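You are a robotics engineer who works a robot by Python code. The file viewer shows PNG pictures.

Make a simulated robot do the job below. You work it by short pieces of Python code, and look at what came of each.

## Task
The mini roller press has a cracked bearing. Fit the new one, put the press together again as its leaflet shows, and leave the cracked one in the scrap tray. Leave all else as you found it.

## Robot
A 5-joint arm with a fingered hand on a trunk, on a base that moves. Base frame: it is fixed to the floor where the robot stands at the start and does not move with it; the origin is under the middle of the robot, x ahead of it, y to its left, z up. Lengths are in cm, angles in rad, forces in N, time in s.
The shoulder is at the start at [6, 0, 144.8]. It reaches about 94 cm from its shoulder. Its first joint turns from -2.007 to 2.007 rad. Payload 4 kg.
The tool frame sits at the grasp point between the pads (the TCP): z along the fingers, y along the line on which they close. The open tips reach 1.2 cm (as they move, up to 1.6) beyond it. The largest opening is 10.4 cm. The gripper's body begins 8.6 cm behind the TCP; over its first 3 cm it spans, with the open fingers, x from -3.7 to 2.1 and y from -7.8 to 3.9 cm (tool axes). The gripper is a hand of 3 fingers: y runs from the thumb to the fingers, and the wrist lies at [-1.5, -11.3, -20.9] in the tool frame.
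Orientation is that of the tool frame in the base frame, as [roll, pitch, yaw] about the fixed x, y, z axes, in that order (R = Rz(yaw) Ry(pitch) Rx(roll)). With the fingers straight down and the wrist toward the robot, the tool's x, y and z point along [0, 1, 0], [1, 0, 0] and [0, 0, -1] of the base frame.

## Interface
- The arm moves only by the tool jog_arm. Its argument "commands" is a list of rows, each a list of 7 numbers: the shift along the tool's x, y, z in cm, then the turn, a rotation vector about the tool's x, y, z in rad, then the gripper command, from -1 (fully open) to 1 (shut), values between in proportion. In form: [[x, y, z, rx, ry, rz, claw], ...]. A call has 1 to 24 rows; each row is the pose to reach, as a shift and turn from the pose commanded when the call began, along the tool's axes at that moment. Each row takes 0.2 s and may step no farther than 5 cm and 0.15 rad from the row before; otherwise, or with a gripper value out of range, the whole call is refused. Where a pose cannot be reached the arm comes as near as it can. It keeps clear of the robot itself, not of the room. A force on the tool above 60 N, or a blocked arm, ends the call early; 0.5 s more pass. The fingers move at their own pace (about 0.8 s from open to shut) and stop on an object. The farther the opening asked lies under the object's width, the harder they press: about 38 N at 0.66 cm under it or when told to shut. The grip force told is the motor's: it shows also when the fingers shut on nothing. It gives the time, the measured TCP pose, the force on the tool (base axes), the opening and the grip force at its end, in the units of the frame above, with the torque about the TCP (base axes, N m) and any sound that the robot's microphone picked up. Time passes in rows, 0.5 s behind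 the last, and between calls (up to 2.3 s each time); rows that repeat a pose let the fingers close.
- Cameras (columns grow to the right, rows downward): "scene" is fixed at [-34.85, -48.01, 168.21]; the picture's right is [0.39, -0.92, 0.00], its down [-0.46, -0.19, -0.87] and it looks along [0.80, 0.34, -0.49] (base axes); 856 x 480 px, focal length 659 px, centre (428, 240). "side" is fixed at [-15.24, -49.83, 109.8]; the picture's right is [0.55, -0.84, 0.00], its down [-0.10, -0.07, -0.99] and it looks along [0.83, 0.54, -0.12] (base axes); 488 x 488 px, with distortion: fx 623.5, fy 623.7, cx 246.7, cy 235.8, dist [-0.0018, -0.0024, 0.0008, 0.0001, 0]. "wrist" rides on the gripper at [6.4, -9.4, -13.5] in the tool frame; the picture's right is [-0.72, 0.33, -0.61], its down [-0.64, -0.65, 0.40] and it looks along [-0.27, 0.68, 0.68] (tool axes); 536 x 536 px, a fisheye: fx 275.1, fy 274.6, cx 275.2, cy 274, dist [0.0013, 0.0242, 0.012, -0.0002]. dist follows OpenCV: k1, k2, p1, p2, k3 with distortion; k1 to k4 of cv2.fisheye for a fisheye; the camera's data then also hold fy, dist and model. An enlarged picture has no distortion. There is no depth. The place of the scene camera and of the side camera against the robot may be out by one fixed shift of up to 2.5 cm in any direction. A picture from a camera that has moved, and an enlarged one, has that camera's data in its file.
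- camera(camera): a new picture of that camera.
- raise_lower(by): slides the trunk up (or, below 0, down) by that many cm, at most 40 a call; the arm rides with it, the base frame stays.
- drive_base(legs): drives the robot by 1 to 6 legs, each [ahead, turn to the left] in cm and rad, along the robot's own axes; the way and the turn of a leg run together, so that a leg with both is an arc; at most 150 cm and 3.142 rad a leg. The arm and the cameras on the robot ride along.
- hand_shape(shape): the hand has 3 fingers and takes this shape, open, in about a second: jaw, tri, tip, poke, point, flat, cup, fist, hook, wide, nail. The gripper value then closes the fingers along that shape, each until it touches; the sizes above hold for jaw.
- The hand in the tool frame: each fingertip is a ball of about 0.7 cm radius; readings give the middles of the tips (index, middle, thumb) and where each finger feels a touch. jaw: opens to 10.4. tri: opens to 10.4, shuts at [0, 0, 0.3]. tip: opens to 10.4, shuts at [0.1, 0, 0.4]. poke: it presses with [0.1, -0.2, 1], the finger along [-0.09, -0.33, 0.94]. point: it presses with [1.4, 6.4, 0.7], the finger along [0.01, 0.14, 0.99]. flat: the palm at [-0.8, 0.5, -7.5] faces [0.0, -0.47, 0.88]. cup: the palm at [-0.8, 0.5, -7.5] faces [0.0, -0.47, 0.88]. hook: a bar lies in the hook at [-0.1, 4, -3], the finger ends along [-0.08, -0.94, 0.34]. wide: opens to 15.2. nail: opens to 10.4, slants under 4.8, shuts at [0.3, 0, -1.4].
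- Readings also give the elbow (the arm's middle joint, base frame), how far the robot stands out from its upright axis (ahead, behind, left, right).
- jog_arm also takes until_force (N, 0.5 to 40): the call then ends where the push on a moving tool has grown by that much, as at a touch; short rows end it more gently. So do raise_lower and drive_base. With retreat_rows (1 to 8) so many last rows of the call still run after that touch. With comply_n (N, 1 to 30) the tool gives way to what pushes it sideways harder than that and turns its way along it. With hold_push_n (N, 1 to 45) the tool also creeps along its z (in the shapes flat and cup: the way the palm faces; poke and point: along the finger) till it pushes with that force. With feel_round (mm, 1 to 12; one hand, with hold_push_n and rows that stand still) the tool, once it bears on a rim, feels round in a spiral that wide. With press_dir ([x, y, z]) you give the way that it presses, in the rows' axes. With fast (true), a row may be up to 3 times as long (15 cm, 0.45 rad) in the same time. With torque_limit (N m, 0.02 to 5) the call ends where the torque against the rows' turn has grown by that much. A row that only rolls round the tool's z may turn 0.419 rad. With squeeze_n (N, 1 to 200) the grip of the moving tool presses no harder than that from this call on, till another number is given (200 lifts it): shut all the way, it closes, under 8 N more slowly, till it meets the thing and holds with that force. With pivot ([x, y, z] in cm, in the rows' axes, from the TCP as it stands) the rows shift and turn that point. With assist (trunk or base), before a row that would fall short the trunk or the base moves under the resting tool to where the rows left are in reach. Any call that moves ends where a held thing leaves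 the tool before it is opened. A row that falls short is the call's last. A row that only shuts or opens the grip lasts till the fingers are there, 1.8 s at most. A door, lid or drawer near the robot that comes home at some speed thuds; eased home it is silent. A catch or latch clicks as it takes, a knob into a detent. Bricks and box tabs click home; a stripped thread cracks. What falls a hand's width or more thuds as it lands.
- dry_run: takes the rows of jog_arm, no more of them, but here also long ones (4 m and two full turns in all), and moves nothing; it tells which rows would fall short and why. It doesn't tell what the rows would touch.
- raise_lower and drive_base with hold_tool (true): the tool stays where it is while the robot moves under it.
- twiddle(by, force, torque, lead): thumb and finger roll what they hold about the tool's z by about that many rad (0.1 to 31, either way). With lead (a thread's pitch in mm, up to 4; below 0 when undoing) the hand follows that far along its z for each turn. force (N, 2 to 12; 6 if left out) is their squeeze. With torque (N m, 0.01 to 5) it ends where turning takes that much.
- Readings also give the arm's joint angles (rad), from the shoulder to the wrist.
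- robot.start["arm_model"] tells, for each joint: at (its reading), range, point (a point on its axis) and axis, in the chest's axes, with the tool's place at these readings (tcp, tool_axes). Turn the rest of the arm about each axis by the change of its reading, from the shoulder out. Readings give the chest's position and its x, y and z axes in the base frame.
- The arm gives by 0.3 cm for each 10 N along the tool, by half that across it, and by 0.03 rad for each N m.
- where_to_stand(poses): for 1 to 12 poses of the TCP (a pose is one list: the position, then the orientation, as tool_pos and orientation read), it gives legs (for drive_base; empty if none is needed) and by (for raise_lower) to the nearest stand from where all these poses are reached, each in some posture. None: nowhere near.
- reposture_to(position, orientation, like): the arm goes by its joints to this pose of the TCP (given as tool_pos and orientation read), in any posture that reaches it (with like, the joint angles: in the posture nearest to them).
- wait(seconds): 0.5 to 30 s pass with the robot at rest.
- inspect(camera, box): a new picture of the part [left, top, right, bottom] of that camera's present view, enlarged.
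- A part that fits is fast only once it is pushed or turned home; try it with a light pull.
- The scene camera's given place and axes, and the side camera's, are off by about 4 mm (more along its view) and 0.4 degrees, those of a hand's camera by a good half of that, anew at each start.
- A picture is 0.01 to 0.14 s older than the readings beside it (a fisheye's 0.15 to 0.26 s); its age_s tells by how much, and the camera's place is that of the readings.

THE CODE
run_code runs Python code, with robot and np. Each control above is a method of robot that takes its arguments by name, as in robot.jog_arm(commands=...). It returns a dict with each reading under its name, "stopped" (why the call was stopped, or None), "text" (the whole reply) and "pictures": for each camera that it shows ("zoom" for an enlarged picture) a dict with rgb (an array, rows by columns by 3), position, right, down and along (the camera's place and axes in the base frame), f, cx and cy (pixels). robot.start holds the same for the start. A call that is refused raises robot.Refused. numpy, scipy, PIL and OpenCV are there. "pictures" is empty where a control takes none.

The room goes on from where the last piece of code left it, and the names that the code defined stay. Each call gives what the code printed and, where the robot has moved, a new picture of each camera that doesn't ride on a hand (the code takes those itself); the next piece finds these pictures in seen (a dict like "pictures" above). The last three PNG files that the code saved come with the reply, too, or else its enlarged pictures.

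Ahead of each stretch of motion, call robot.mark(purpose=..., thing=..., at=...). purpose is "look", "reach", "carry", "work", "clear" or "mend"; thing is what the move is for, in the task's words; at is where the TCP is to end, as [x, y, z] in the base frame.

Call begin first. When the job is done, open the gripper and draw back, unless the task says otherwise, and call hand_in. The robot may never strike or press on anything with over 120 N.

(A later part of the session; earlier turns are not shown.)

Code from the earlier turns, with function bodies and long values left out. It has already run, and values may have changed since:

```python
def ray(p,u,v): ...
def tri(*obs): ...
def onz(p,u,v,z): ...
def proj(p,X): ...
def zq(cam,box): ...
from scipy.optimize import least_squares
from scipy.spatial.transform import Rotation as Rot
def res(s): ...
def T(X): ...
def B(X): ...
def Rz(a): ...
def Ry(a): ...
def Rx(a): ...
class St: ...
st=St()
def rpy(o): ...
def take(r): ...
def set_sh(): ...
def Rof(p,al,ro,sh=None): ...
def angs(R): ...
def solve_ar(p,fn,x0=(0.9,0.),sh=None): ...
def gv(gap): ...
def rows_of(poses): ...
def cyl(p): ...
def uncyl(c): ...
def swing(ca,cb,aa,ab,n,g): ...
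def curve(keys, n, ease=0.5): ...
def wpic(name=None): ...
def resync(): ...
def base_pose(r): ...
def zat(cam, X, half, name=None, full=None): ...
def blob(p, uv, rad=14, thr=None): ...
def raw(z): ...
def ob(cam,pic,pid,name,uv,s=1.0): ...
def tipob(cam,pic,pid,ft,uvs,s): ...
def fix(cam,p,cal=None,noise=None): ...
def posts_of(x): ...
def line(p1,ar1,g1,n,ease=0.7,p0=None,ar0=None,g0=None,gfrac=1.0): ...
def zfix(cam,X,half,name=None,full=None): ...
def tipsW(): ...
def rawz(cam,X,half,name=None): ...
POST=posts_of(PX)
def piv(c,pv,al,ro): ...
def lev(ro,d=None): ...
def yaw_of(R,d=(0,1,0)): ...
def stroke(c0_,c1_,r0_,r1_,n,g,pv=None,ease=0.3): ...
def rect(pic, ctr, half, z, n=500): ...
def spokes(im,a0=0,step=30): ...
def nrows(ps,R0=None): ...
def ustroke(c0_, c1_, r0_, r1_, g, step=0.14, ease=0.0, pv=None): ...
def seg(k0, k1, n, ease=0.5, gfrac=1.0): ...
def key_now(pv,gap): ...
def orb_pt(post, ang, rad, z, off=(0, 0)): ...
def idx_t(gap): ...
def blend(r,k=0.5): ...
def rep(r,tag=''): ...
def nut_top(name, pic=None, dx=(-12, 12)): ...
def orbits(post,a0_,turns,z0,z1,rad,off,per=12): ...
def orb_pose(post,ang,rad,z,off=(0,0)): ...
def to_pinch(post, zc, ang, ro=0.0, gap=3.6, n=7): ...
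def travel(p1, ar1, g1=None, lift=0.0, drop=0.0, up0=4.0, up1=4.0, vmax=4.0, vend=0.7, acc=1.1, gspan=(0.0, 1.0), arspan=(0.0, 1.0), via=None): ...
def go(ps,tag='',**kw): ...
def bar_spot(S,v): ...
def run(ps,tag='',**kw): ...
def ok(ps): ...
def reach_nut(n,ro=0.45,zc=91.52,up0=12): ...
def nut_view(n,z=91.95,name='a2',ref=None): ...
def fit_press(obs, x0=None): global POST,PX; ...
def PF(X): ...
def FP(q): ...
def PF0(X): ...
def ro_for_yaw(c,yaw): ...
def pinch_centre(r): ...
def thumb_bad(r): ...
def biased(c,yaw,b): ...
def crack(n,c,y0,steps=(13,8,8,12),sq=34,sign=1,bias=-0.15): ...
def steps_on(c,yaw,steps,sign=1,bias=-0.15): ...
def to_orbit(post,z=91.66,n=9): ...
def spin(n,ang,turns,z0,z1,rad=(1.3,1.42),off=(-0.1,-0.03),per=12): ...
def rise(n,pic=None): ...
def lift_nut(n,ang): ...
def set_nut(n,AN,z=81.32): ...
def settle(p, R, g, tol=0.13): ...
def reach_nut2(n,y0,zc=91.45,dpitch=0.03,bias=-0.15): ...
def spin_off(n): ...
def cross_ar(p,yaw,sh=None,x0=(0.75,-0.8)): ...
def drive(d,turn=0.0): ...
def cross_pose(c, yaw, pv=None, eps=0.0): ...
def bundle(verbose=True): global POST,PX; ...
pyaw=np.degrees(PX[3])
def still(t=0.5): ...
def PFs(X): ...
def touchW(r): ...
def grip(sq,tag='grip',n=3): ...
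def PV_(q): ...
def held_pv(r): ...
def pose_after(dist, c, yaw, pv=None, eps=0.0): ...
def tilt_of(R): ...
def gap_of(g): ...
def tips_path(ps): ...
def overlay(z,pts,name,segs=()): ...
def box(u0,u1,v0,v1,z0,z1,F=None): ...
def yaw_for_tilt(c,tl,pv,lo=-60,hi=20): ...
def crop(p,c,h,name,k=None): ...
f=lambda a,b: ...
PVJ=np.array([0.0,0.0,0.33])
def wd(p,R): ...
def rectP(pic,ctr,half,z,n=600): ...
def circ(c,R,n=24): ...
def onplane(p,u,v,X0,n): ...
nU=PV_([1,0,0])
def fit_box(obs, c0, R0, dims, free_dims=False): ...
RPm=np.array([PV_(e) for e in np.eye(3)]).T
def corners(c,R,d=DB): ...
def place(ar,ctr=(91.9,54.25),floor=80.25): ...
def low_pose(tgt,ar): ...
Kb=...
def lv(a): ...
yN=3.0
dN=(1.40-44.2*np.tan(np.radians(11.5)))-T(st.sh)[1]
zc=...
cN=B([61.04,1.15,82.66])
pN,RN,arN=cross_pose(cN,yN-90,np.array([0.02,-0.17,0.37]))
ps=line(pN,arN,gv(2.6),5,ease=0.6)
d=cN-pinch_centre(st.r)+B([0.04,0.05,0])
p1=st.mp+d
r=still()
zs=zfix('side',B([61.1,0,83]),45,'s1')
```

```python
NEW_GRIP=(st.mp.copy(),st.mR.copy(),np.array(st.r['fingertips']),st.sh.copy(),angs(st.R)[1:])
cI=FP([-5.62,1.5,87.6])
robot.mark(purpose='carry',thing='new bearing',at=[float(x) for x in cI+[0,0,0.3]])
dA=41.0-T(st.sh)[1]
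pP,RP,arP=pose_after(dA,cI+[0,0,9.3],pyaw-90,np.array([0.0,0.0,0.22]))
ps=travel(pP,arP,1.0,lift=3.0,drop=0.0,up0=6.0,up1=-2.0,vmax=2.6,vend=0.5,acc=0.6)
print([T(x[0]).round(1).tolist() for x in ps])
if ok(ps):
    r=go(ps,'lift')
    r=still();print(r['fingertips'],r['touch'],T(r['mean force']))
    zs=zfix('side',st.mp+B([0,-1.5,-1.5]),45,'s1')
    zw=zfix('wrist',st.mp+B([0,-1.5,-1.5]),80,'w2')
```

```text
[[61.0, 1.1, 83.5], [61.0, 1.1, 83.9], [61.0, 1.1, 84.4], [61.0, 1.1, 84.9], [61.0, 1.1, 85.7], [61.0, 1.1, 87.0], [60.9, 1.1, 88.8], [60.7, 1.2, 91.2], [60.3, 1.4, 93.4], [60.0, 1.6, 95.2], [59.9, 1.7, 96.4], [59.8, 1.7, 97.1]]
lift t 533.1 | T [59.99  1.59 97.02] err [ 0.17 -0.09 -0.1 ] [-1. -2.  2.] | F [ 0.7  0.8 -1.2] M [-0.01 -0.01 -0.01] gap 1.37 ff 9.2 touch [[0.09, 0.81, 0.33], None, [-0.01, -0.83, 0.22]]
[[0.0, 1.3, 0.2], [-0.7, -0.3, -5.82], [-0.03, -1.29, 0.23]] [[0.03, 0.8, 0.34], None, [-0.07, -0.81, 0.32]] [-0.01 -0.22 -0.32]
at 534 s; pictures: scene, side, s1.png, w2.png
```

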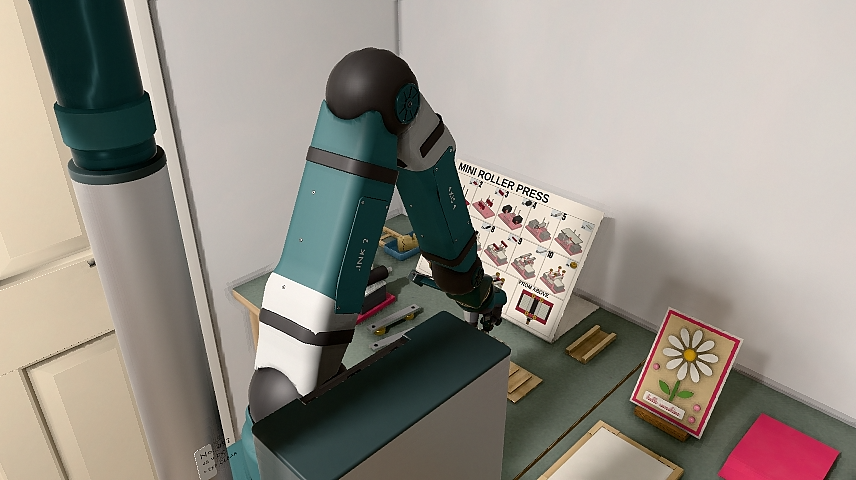

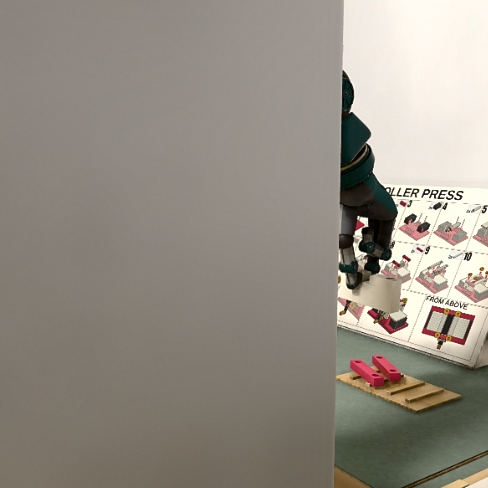

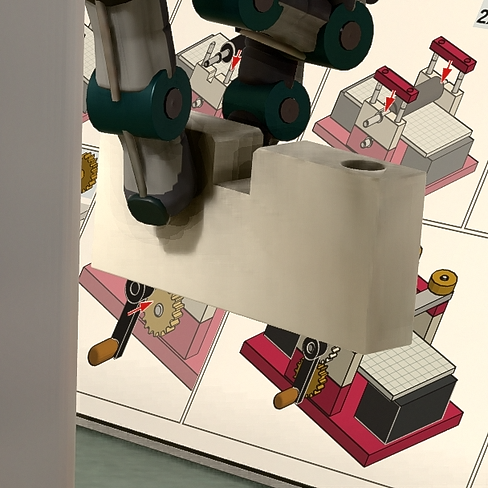

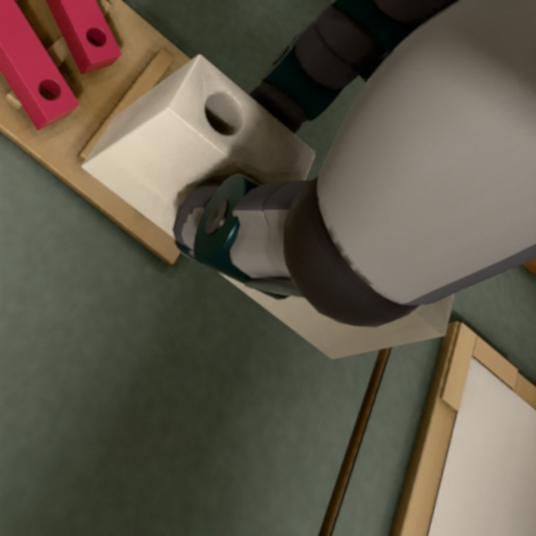

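```python
r=drive(dA)
r=still();print(PFs(tipsW()),r['fingertips'],T(r['mean force']))
def shots(c,hs=28,hc=22,hw=80,ov=None):
    global zs,zc,zw
    zs=zfix('side',c,hs,'s1');zc=zfix('scene',c,hc,'s2');zw=zfix('wrist',c,hw,'w2')
    if ov is not None:
        for z_,n in ((zs,'s1'),(zc,'s2'),(zw,'w2')): overlay(z_,[POST['NL'],POST['NR']],n,ov)
shots(FP([-5.62,0,94.6]))
```

```text
drive t 536.7 | T [60.08 50.08 97.06] err [0. 0. 0.] [0. 0. 0.] | F [-0.2  0.  -0.7] M [-0.01  0.04  0.  ] gap 1.36 ff 8.7 touch [[-0.02, 0.88, 0.39], None, [0.06, -0.71, 0.31]]
base [16.73 35.03 89.65] shoulder [ 16.8   40.91 117.86]
[[-4.3, 1.41, 96.6], [-5.81, -0.0, 102.82], [-6.88, 1.33, 96.77]] [[0.03, 1.29, 0.41], [-0.89, -0.21, -5.91], [-0.03, -1.29, 0.23]] [ 0.33  0.55 -0.67]
at 537 s; pictures: scene, side, s1.png, s2.png, w2.png
```

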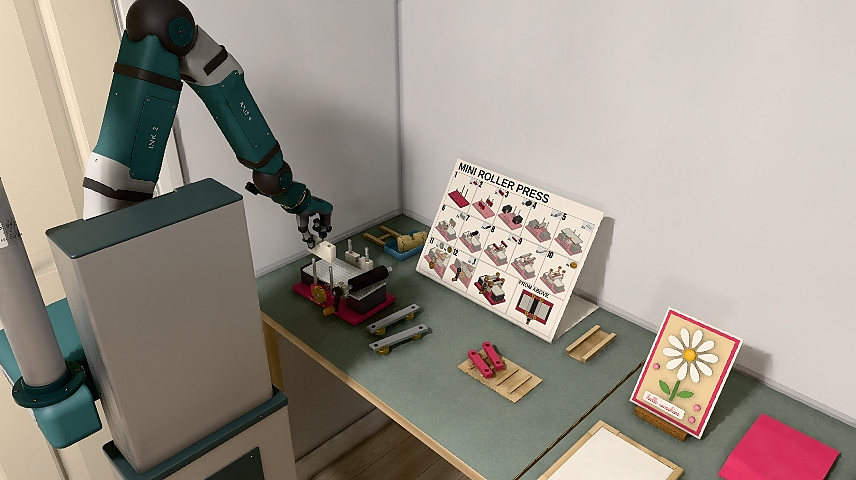

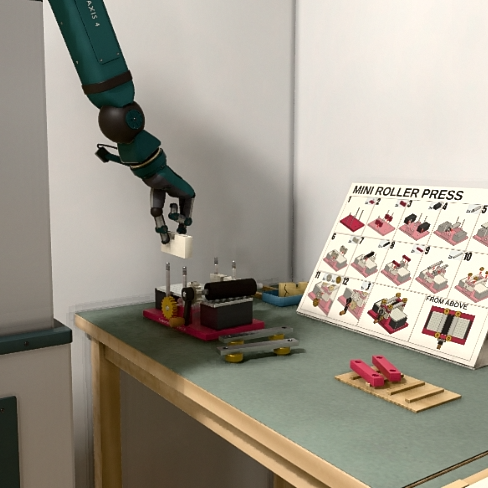

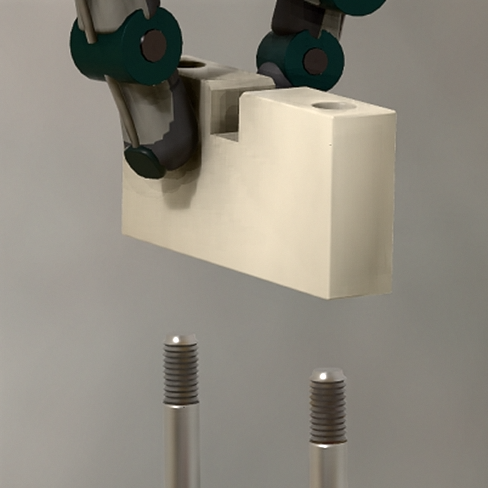

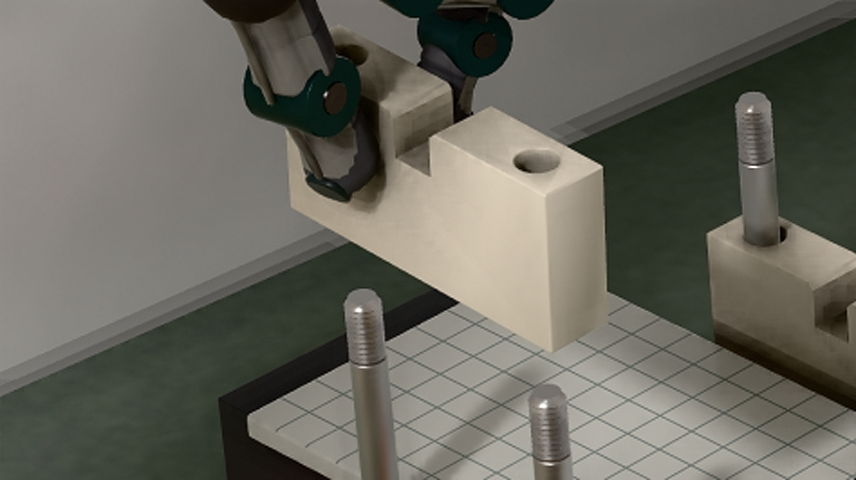

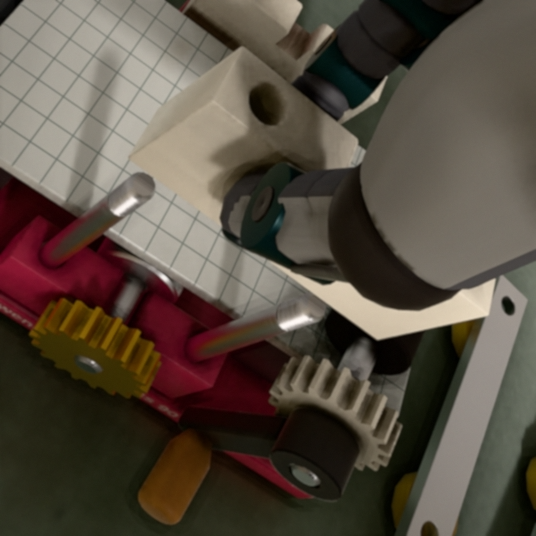

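```python
def fit_rel(cams,c0,R0,dims,hole=2.925,free=False,verbose=True):
    # cams: list of (pic,sigma,[(local point or name, uv)]); every camera may be shifted a little, tied by the post tips
    n=len(cams)
    def unpack(x):
        d=np.array(dims)+(x[6+3*n:] if free else 0)
        return c0+x[:3],Rot.from_rotvec(x[3:6]).as_matrix()@R0,d
    def f(x):
        c,R,d=unpack(x);out=[]
        for i,(p,sg,ob) in enumerate(cams):
            o=x[6+3*i:9+3*i];out.append(o/(0.2 if sg>2.5 else 0.06))
            for s,uv in ob:
                if isinstance(s,str): X=POST[s]
                elif len(s)==2: X=c+R@np.array([0,s[0]*hole,s[1]*d[2]/2])
                else: X=c+R@(np.array(s)*d/2)
                out.append((proj(p,X+o)[0]-uv)/sg)
        return np.concatenate(out)
    o=least_squares(f,np.zeros(6+3*n+(3 if free else 0)));c,R,d=unpack(o.x)
    cov=np.linalg.inv(o.jac.T@o.jac)
    if verbose:
        print('centre',PF(c).round(2),'rot(u,v,z) deg',np.degrees(Rot.from_matrix(RPm.T@R).as_rotvec()).round(1),'dims',d.round(2),'sd',np.sqrt(np.diag(cov))[:3].round(2),'rms',np.sqrt(np.mean(o.fun**2)).round(2),'max',np.abs(o.fun).max().round(1))
        print(' cam offsets',[ (o.x[6+3*i:9+3*i]@RPm).round(2).tolist() for i in range(n)])
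        print(' bottom holes',[PF(c+R@np.array([0,s*hole,-d[2]/2])).round(2).tolist() for s in (1,-1)])
    return c,R
cams=[(zs,1.5,[((-1,1,-1),(122,233)),((-1,-1,-1),(329,299)),((1,-1,-1),(392,293)),((-1,-1,1),(331,116)),((1,-1,1),(397,111)),((-1,1),(331,105)),('NL',(180,336)),('NR',(328,369))]),
      (zc,1.5,[((-1,1,-1),(291,206)),((-1,-1,-1),(553,352)),((1,-1,-1),(607,321)),((-1,-1,1),(546,197)),((1,-1,1),(603,166)),((1,1,1),(337,23)),((-1,1),(536,160)),('NL',(362,297)),('NR',(547,392))]),
      (zw,3.0,[((1,1,1),(243,46)),((-1,1,1),(215,100)),((-1,1,-1),(131,157)),((-1,-1,-1),(379,340)),((-1,-1,1),(488,316)),((1,1),(267,104)),('NL',(142,186)),('NR',(311,311))])]
cb,Rb=fit_rel(cams,FP([-5.62,0,95.6]),RPm,(1.6,8.02,3.8),free=True)
cb,Rb=fit_rel(cams,FP([-5.62,0,95.6]),RPm,(1.6,8.02,3.8))
print(PF(POST['NL']),PF(POST['NR']))
```

```text
centre [-5.57 -0.1  95.87] rot(u,v,z) deg [ 3.2 -0.3  0.6] dims [1.56 8.06 3.82] sd [0.04 0.03 0.03] rms 0.69 max 2.1
 cam offsets [[-0.03, 0.02, -0.0], [-0.01, 0.02, -0.0], [0.09, 0.08, 0.14]]
 bottom holes [[-5.59, 2.92, 94.13], [-5.53, -2.92, 93.8]]
centre [-5.57 -0.1  95.87] rot(u,v,z) deg [ 3.2 -0.4  0.7] dims [1.6  8.02 3.8 ] sd [0.04 0.03 0.02] rms 0.75 max 2.1
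 cam offsets [[-0.03, 0.02, -0.0], [-0.02, 0.01, -0.0], [0.07, 0.1, 0.18]]
 bottom holes [[-5.59, 2.93, 94.14], [-5.52, -2.91, 93.81]]
[-5.62  2.92 92.02] [-5.62 -2.92 92.02]
at 537 s; pictures: none, as the robot has not moved
```

```python
cT=st.mR.T@(cb-st.mp);RT_=st.mR.T@Rb;DB=np.array([1.58,8.04,3.8])
resync();p0=st.p.copy();R0=st.R.copy();mp0=st.mp.copy()
ps=[(p0+PV_([-0.06,0,0])*t+[0,0,-1.45*t],R0,1.0) for t in (0.3,0.65,0.9,1.0)]
r=run(ps,'down',until_force=2.0)
r=still();print((st.mp-mp0)@RPm,r['fingertips'],T(r['mean force']))
cb=st.mp+st.mR@cT;Rb=st.mR@RT_
print([PF(cb+Rb@np.array([0,s*2.925,-1.9])).round(2).tolist() for s in (1,-1)])
shots(FP([-5.62,0,93.5]),ov=Kb())
```

```text
down t 538.4 | T [60.02 50.13 95.54] err [-0.01  0.04 -0.01] [0. 0. 0.] | F [-0.  -0.8 -1.3] M [0.01 0.04 0.01] gap 1.34 ff 9.1 touch [[0.02, 0.9, 0.42], None, [0.01, -0.73, 0.37]]
[-0.06  0.04 -1.46] [[0.03, 1.29, 0.41], [-0.89, -0.21, -5.91], [-0.03, -1.29, 0.23]] [-0.08 -0.26 -0.9 ]
[[-5.65, 2.97, 92.68], [-5.57, -2.87, 92.35]]
at 539 s; pictures: scene, side, s1.png, s2.png, w2.png
```

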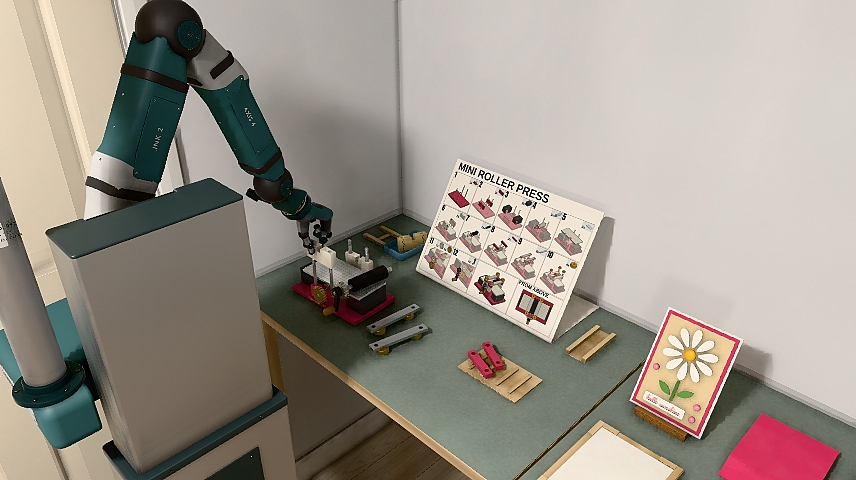

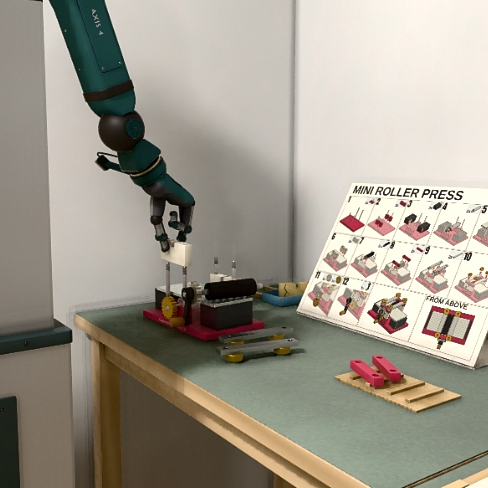

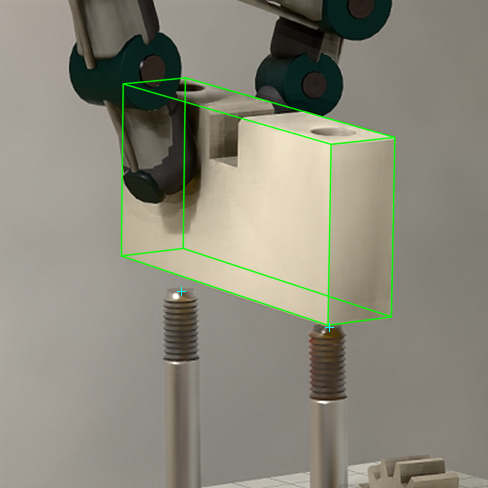

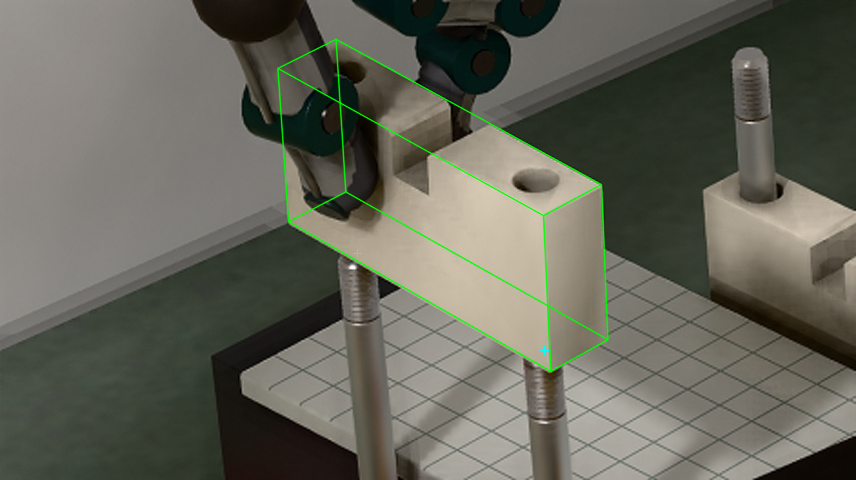

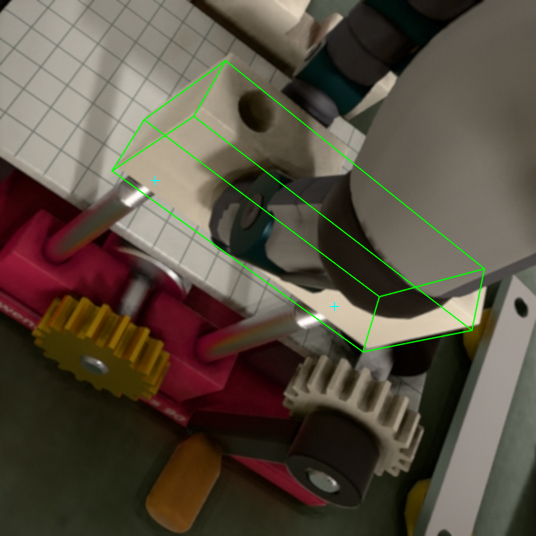

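```python
robot.mark(purpose='work',thing='new bearing',at=[float(x) for x in cI+[0,0,0.3]])
p0=st.p.copy();R0=st.R.copy();mp1=st.mp.copy()
ps=[(p0+[0,0,-h]+PV_([0,0.08*np.clip((h-1.2)/2,0,1),0]),R0,1.0) for h in (0.2,0.4,0.6,0.8,1.0,1.3,1.7,2.1,2.6,3.1,3.6)]
r=run(ps,'insert',until_force=2.5)
r=still();print((st.mp-mp1)@RPm,r['fingertips'],T(r['mean force']),T(r['wrist_torque']))
shots(FP([-5.62,0,91]),ov=Kb())
```

```text
insert t 541.5 | T [60.13 50.3  91.93] err [ 0.12  0.1  -0.01] [0. 0. 0.] | F [-0.4 -1.  -0.6] M [-0.02  0.01  0.  ] gap 1.36 ff 9.0 touch [[0.13, 0.87, 0.37], None, [-0.05, -0.77, 0.29]]
[ 0.09  0.15 -3.58] [[0.03, 1.29, 0.41], [-0.89, -0.21, -5.91], [-0.06, -1.25, 0.3]] [-0.27 -0.17 -0.73] [-0.02  0.01  0.06]
at 542 s; pictures: scene, side, s1.png, s2.png, w2.png
```

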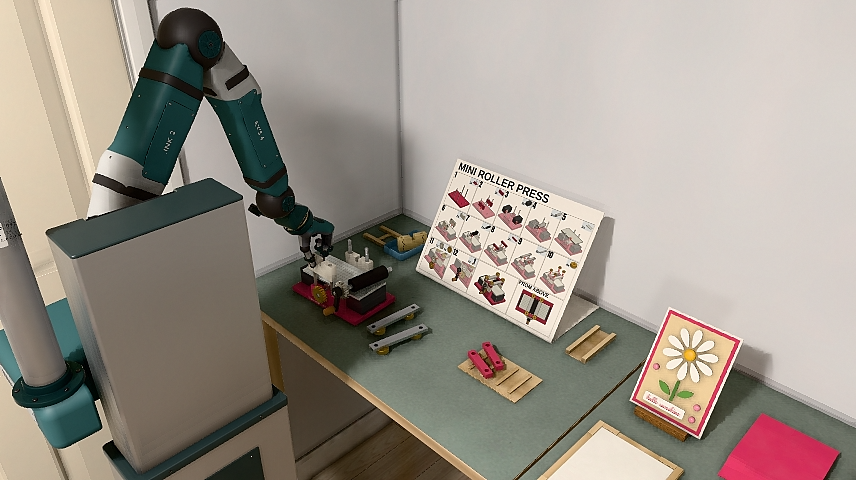

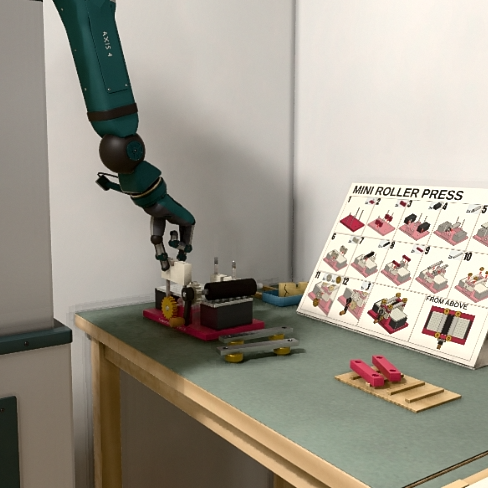

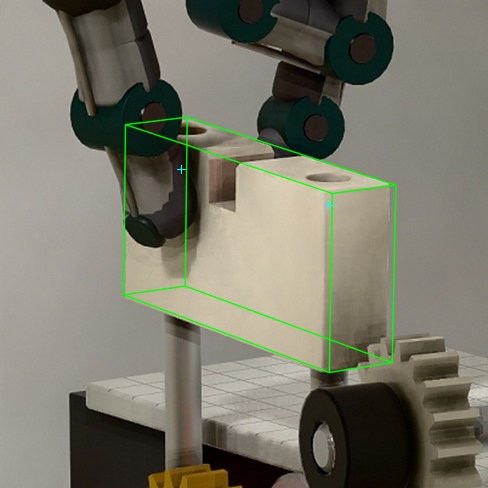

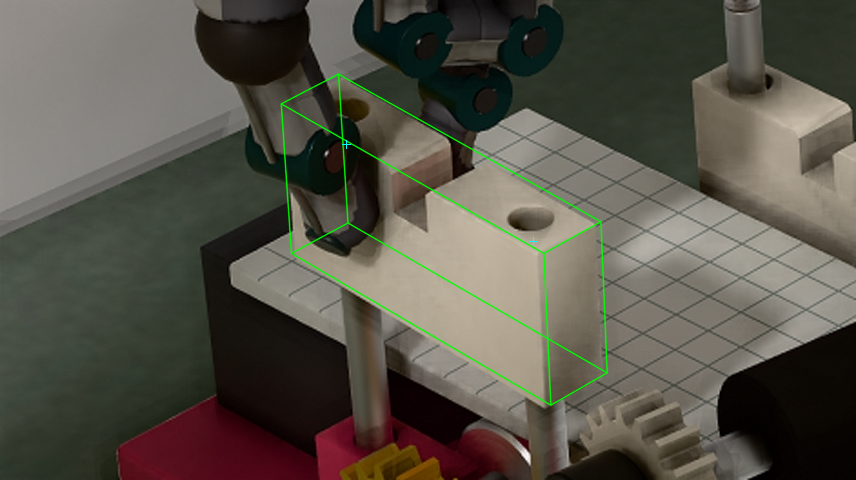

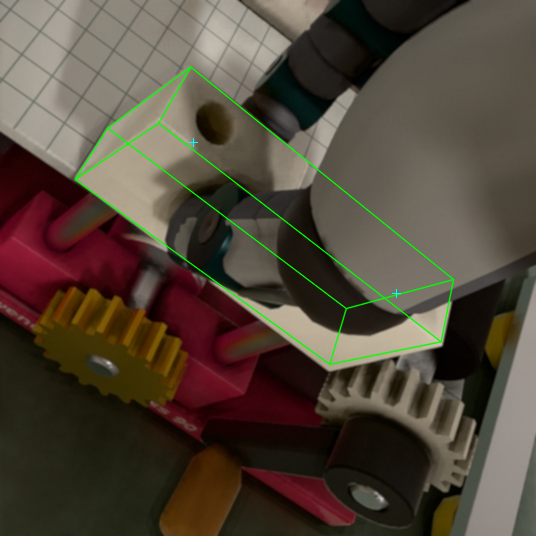

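```python
p0=st.p.copy()+PV_([-0.04,-0.04,0]);R0=st.R.copy();mp1=st.mp.copy()
ps=[(p0+[0,0,-h],R0,1.0) for h in (0.4,0.9,1.4,1.9,2.4,2.9,3.3,3.65,3.9,4.1,4.25,4.4,4.55)]
r=run(ps,'insert',until_force=3.5)
r=still();print((st.mp-mp1)@RPm,r['fingertips'],touchW(r),T(r['mean force']),T(r['wrist_torque']))
shots(FP([-5.62,0,87.5]),ov=box(-6.41,-4.83,-4.02,4.02,84.72,88.52))
```

```text
insert t 545.2 | T [60.16 50.12 87.7 ] err [0. 0. 0.] [0. 0. 0.] | F [-0.1 -0.4  1.5] M [-0.01 -0.03 -0.01] gap 1.56 ff 9.1 touch [[-0.03, 0.97, 0.25], None, [-0.01, -0.69, 0.26]]
    stopped in row 13: the force on the tool changed by as much as was asked; the commanded pose now lies on the row's line, as far along as the tool got
[ 0.01 -0.21 -4.25] [[0.03, 1.29, 0.41], [-0.89, -0.21, -5.91], [-0.03, -1.32, 0.25]] [[-4.62, 1.37, 87.39], None, [-6.21, 1.34, 87.48]] [1.19 0.94 1.18] [ 0.01 -0.03 -0.02]
at 546 s; pictures: scene, side, s1.png, s2.png, w2.png
```

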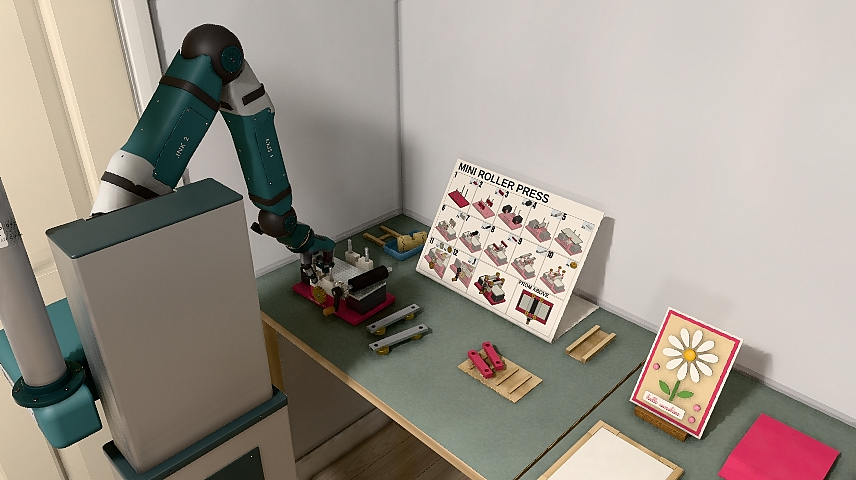

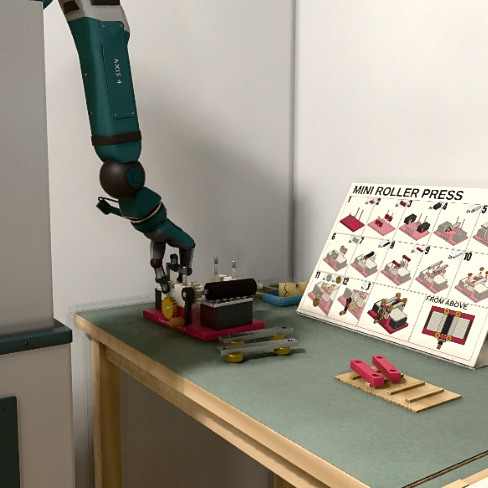

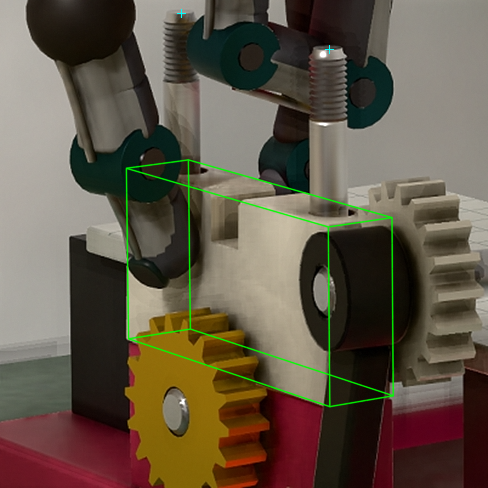

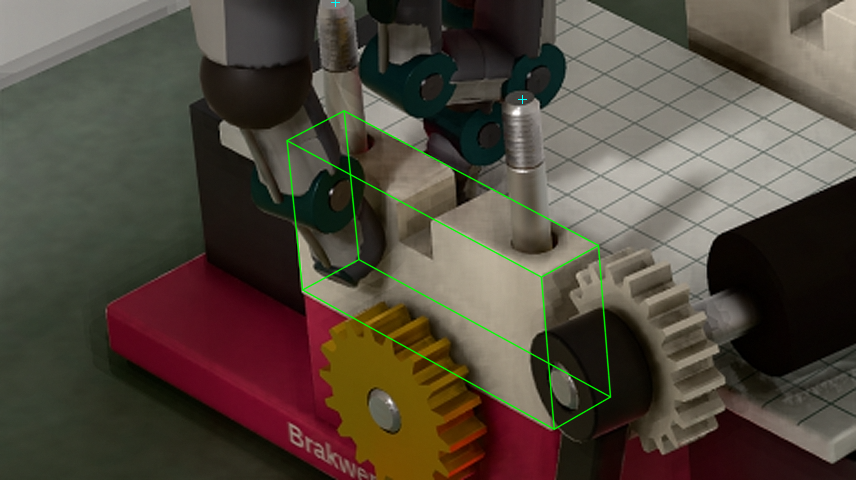

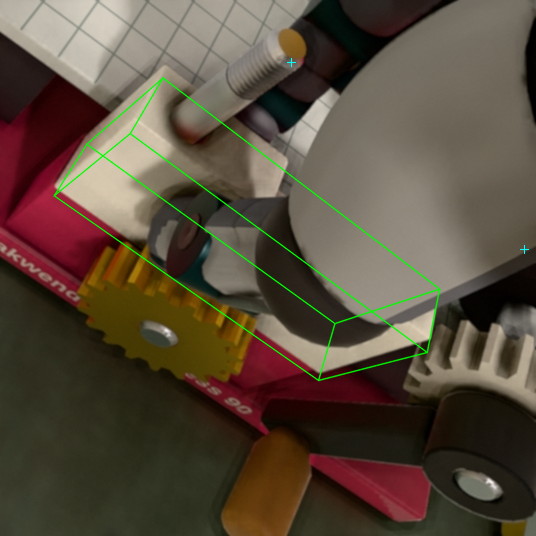

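```python
robot.mark(purpose='clear',thing='new bearing',at=[float(x) for x in st.p+[0,0,9]])
p0=st.p.copy();R0=st.R.copy()
r=run([(p0+[0,0,0.08],R0,gv(2.9))],'open')
ps=line(p0+[0,0,9.0],angs(R0)[1:],gv(3.4),6,ease=0.8)
r=run(ps,'up')
r=still()
zs=zfix('side',FP([-1,-6,87]),42,'s1');zc=zfix('scene',FP([-1,-6,87]),32,'s2');zw=zfix('wrist',FP([-7,-5,87]),70,'w2')
```

```text
open t 547.0 | T [60.05 50.13 87.73] err [-0.1   0.02 -0.05] [-2. -0. -0.] | F [0.1 0.7 0.4] M [-0.03 -0.    0.03] gap 2.9 ff 0.1 touch None
up t 548.7 | T [60.15 50.09 96.58] err [-0.   -0.02 -0.12] [-2. -0.  4.] | F [-0.1 -0.5  0.8] M [ 0.03  0.   -0.01] gap 3.26 ff 0.0 touch None
at 549 s; pictures: scene, side, s1.png, s2.png, w2.png
```

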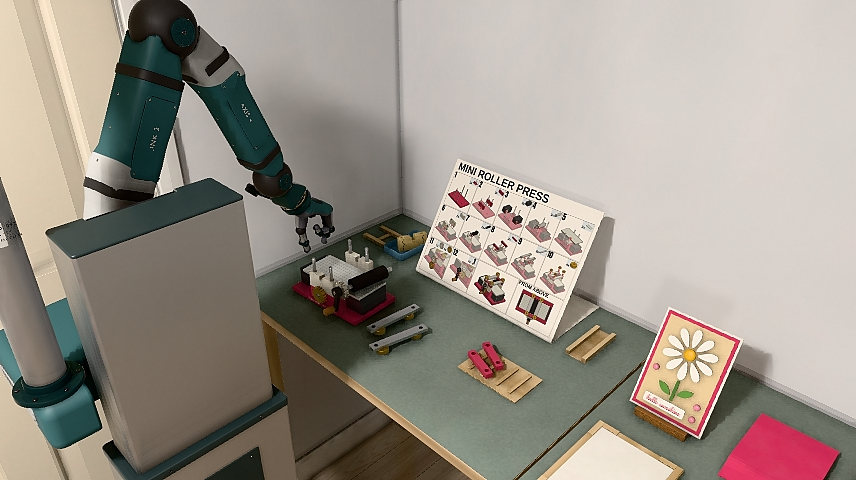

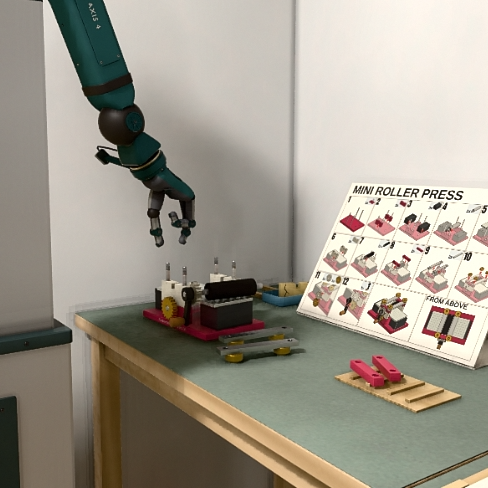

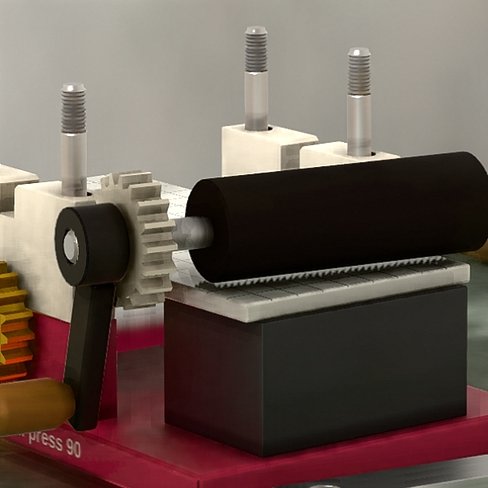

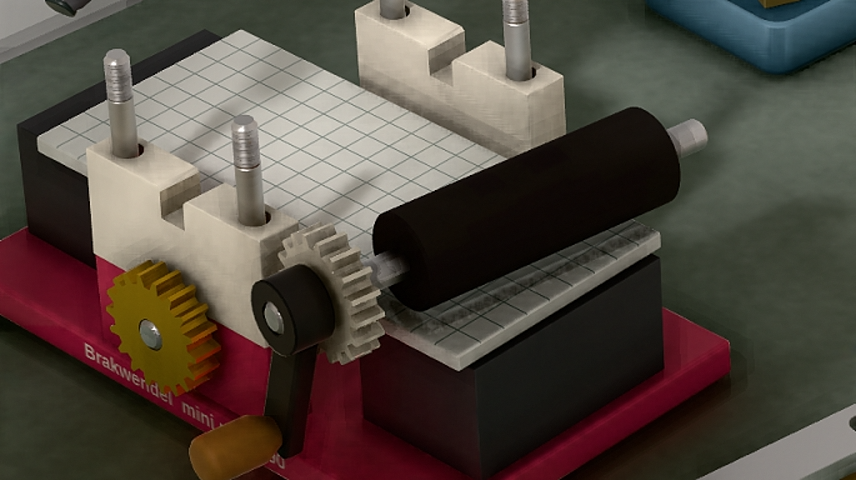

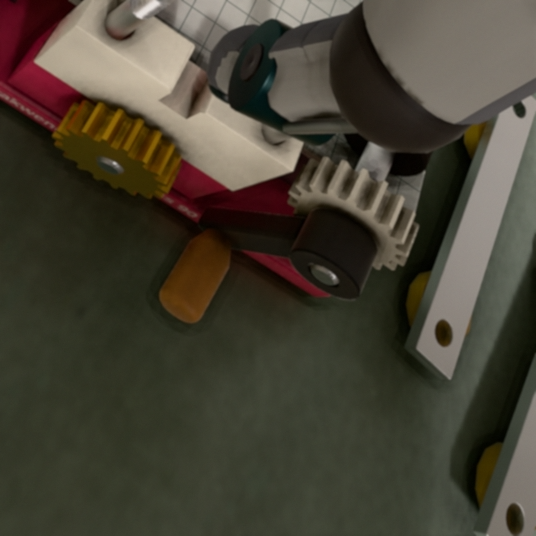

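```python
X,e=tri((zs,71,246),(zc,274,317),(zw,323,274));print('near shaft end',PF(X).round(2),e);SE=X
for zz_ in (87.6,87.75,87.9): print(zz_,'far end',PF(onz(zc,699,132,zz_)).round(2))
for nm,uv in [('notch near L top',(160,193)),('notch near R top',(184,206)),('far notch L',(428,51)),('far notch R',(452,62))]: print(nm,PF(onz(zc,*uv,88.52)).round(2))
print('notch floor',PF(onplane(zc,184,228,FP([-6.41,0,88]),nU)).round(2))
for uv in [(245,28),(37,135),(458,360),(662,234)]: print('bed',PF(onz(zc,*uv,86.13)).round(2))
ZR_side=zfix('side',FP([1,-8,87.5]),36,'s1');ZR_scene=zfix('scene',FP([-1,-8,87.5]),24,'s2');ZG=zfix('side',FP([-7.5,-3,85.5]),28,'s3')
```

```text
near shaft end [-8.09 -6.53 87.83] [0.049, 0.022, 0.066]
87.6 far end [ 7.85 -8.66 87.6 ]
87.75 far end [ 7.67 -8.83 87.75]
87.9 far end [ 7.5  -8.99 87.9 ]
notch near L top [-6.52  0.3  88.52]
notch near R top [-6.53 -0.81 88.52]
far notch L [ 4.64  0.22 88.52]
far notch R [ 4.68 -0.85 88.52]
notch floor [-6.41 -0.56 87.56]
bed [ 4.34  8.86 86.13]
bed [-4.5   8.86 86.13]
bed [ -4.44 -10.43  86.13]
bed [  4.46 -10.25  86.13]
at 549 s; pictures: s1.png, s2.png, s3.png
```

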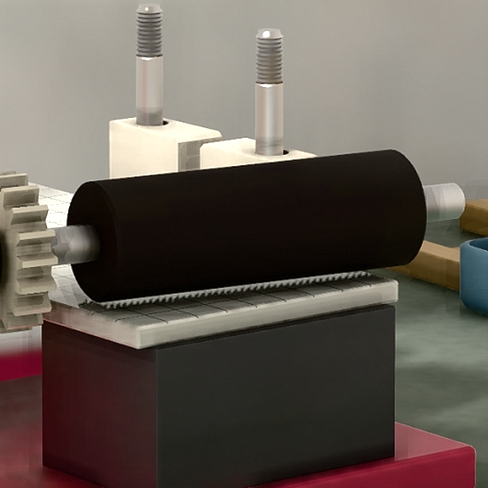

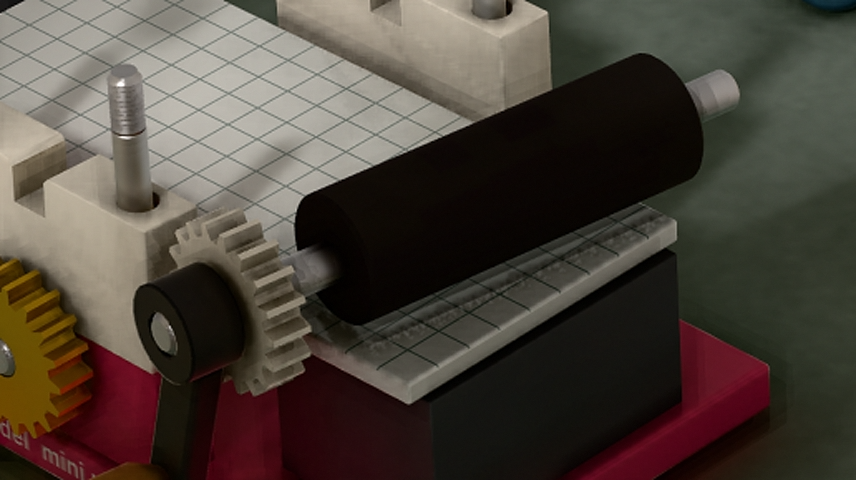

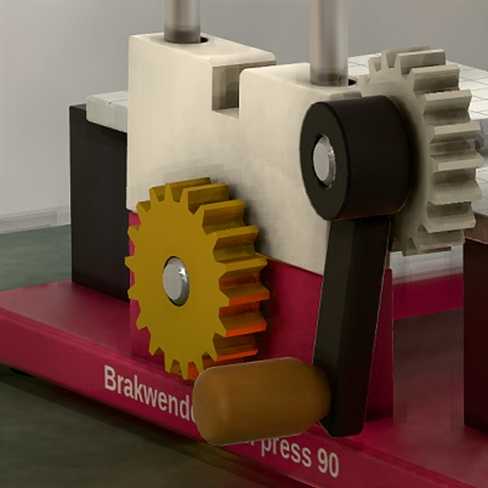

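```python
yR=-8.7;aR=PV_([np.cos(np.radians(yR)),np.sin(np.radians(yR)),0]);SEr=FP([-8.09,-6.53,87.83])
cG=SEr+aR*10.4+[0,0,0.10];print(PF(cG))
robot.mark(purpose='reach',thing='top roller',at=[float(x) for x in cG+[0,0,0.25]])
r=drive(-14.2-T(st.sh)[1])
r=robot.hand_shape(shape='jaw');take(r);st.g=-1.0
def solve_axis(c,pv,at,ad,x0=(0.75,-0.9)):
    o=least_squares(lambda x:piv(c,pv,x[0],x[1])[1]@at-ad,x0,xtol=1e-12,ftol=1e-12);p,R=piv(c,pv,*o.x);return p,R,o.x
for yh in (-5.2,-3,-1,1):
    pG,RG,arG=cross_pose(cG,yh,PVJ)
    for dy in (0,-3):
        a2=Rot.from_rotvec([0,0,np.radians(dy)]).as_matrix()@aR
        p,R,ar=solve_axis(FP([1.0,0,88.05]),PVJ,RG.T@a2,nU)
        print(yh,dy,'pick tilt',round(tilt_of(RG),1),'-> fit',ar.round(2),'wd',round(wd(p,R),1),'eps',round(np.degrees(np.arcsin(-R[2,1])),1),'tips',PFs([p+R@np.array(q) for q in ([0.5,1.9,0.4],[0,-2,0.3])]),'NR in tool',(R.T@(POST['NR']+PV_([0.35,0,0.15])-p)).round(1),'NL',(R.T@(POST['NL']+PV_([0.35,0,0.15])-p)).round(1))
```

```text
[ 2.19 -8.1  87.93]
drive t 552.5 | T [59.89 -4.59 96.68] err [0. 0. 0.] [0. 0. 0.] | F [ 0.4 -0.1  0.3] M [-0.01  0.01 -0.02] gap 3.26 ff 0.1 touch None
base [ 16.4  -20.23  89.71] shoulder [ 16.62 -13.99 117.9 ]
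-5.2 0 pick tilt 34.1 -> fit [ 0.81 -0.94] wd 67.5 eps 6.3 tips [[0.63, 1.85, 87.51], [0.98, -1.99, 88.29]] NR in tool [ 3.1 -3.4 -6.3] NL [ 2.7  2.5 -6.8]
-5.2 -3 pick tilt 34.1 -> fit [ 0.87 -1.01] wd 68.5 eps 10.7 tips [[0.53, 1.78, 87.37], [1.09, -1.96, 88.45]] NR in tool [ 3.4 -3.3 -6.2] NL [ 2.5  2.4 -6.9]
-3 0 pick tilt 37.2 -> fit [ 0.78 -1.  ] wd 66.9 eps 6.7 tips [[0.57, 1.83, 87.47], [1.06, -1.98, 88.31]] NR in tool [ 2.8 -3.1 -6.5] NL [ 2.2  2.7 -6.9]
-3 -3 pick tilt 37.2 -> fit [ 0.85 -1.07] wd 68.0 eps 11.3 tips [[0.47, 1.75, 87.33], [1.16, -1.95, 88.47]] NR in tool [ 3.1 -3.1 -6.4] NL [ 2.   2.6 -7. ]
-1 0 pick tilt 40.2 -> fit [ 0.75 -1.05] wd 66.4 eps 7.1 tips [[0.53, 1.81, 87.44], [1.13, -1.98, 88.32]] NR in tool [ 2.6 -3.  -6.7] NL [ 1.8  2.8 -7. ]
-1 -3 pick tilt 40.2 -> fit [ 0.83 -1.12] wd 67.5 eps 12.0 tips [[0.43, 1.72, 87.3], [1.23, -1.94, 88.49]] NR in tool [ 2.9 -2.9 -6.6] NL [ 1.6  2.8 -7.1]
1 0 pick tilt 43.6 -> fit [ 0.72 -1.11] wd 65.8 eps 7.7 tips [[0.48, 1.79, 87.41], [1.19, -1.97, 88.34]] NR in tool [ 2.2 -2.8 -6.9] NL [ 1.3  3.  -7. ]
1 -3 pick tilt 43.6 -> fit [ 0.8  -1.18] wd 66.9 eps 12.8 tips [[0.39, 1.69, 87.26], [1.3, -1.92, 88.51]] NR in tool [ 2.6 -2.7 -6.8] NL [ 1.   2.9 -7.1]
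at 553 s; pictures: scene, side
```

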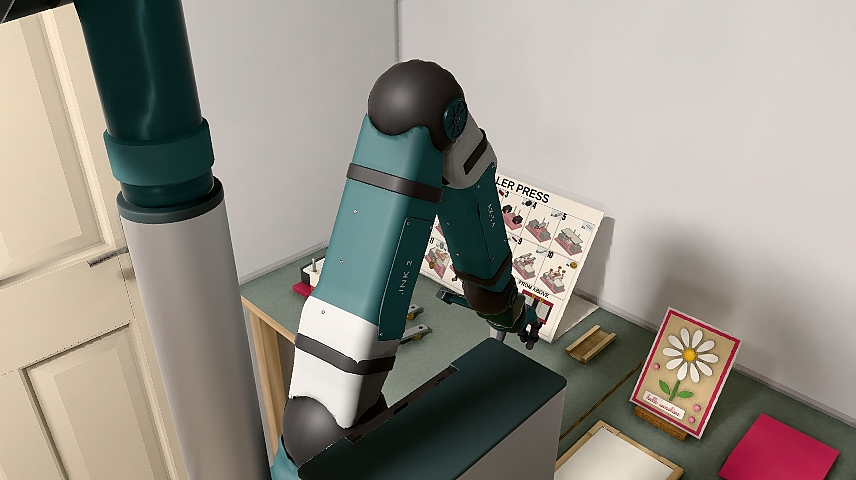

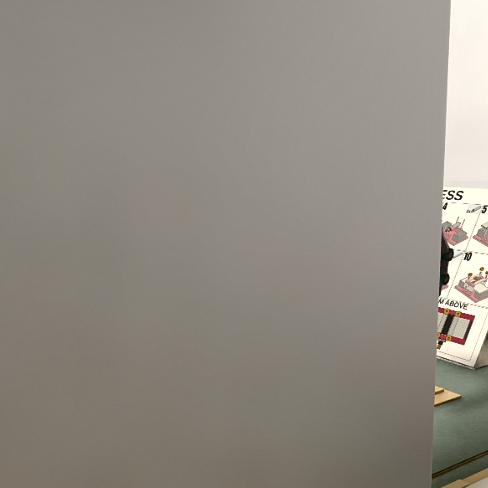

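```python
def at_of(th,de): th,de=np.radians([th,de]);return np.array([-np.cos(th)*np.cos(de),-np.sin(de),np.sin(th)*np.cos(de)])
at=at_of(40,2.5)
cG=SEr+aR*10.55+[0,0,0.16]
pG,RG,arG=solve_axis(cG,PVJ,at,aR);print(arG,'eps',np.degrees(np.arcsin(-RG[2,1])),PFs([pG+RG@np.array(q) for q in ([0.6,1.9,0.4],[0,-2,0.3])]))
p,R,ar=solve_axis(FP([1.2,0,88.1]),PVJ,at,nU);print(ar,'eps',np.degrees(np.arcsin(-R[2,1])),wd(p,R))
ps=travel(pG+[0,0,4.0],arG,gv(5.2),lift=0,drop=0.5,up0=2.0,up1=9.0,vmax=4.5,vend=0.8,arspan=(0,0.85),gspan=(0,0.7))
for x in tips_path(ps)[-8:]: print(x)
if ok(ps):
    r=go(ps,'to roller')
    r=still();print(PFs(tipsW()))
    def roller_segs(se,a,e1=None):
        e1=np.cross([0,0,1.],a);e1/=np.linalg.norm(e1);e2=np.cross(a,e1);out=[]
        for s,Rr in ((0,0.5),(0.1,1.2),(1.65,2.2),(2.7,2.2),(4.8,1.6),(14.0,1.6),(15.83,0.5)):
            P=[se+a*s+Rr*(e1*np.cos(t)+e2*np.sin(t)) for t in np.linspace(0,2*np.pi,21)];out+=list(zip(P[:-1],P[1:]))
        return out
    zw=zfix('wrist',FP([-2,-7,88]),115,'w2');overlay(zw,list(POST.values()),'o',roller_segs(SEr,aR))
```

```text
[ 0.62 -0.91] eps -2.962664407383345 [[2.13, -6.17, 87.65], [2.1, -10.11, 87.91]]
[ 0.72 -1.02] eps 4.680960348614934 66.08006411101539
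[[-0.7, -22.9, 98.8], [-3.7, -29.3, 98.0]]
[[-0.3, -19.8, 98.5], [-2.5, -26.2, 97.9]]
[[0.4, -15.9, 98.1], [-1.2, -22.4, 97.6]]
[[1.2, -11.7, 97.3], [0.1, -18.3, 97.0]]
[[2.0, -8.1, 96.2], [1.1, -14.7, 95.8]]
[[2.5, -5.7, 94.7], [1.7, -12.4, 94.3]]
[[2.7, -4.9, 93.1], [2.0, -11.5, 92.7]]
[[2.7, -4.8, 92.1], [2.0, -11.4, 91.8]]
to roller t 557.4 | T [68.37 41.01 92.23] err [ 0.   -0.12 -0.01] [-3.  1.  1.] | F [-0.2  0.7 -0.2] M [ 0.01 -0.01  0.01] gap 5.12 ff 0.0 touch None
[[2.21, -4.92, 91.69], [3.54, -5.08, 92.74], [1.91, -11.63, 91.88]]
at 558 s; pictures: scene, side, w2.png, o.png
```

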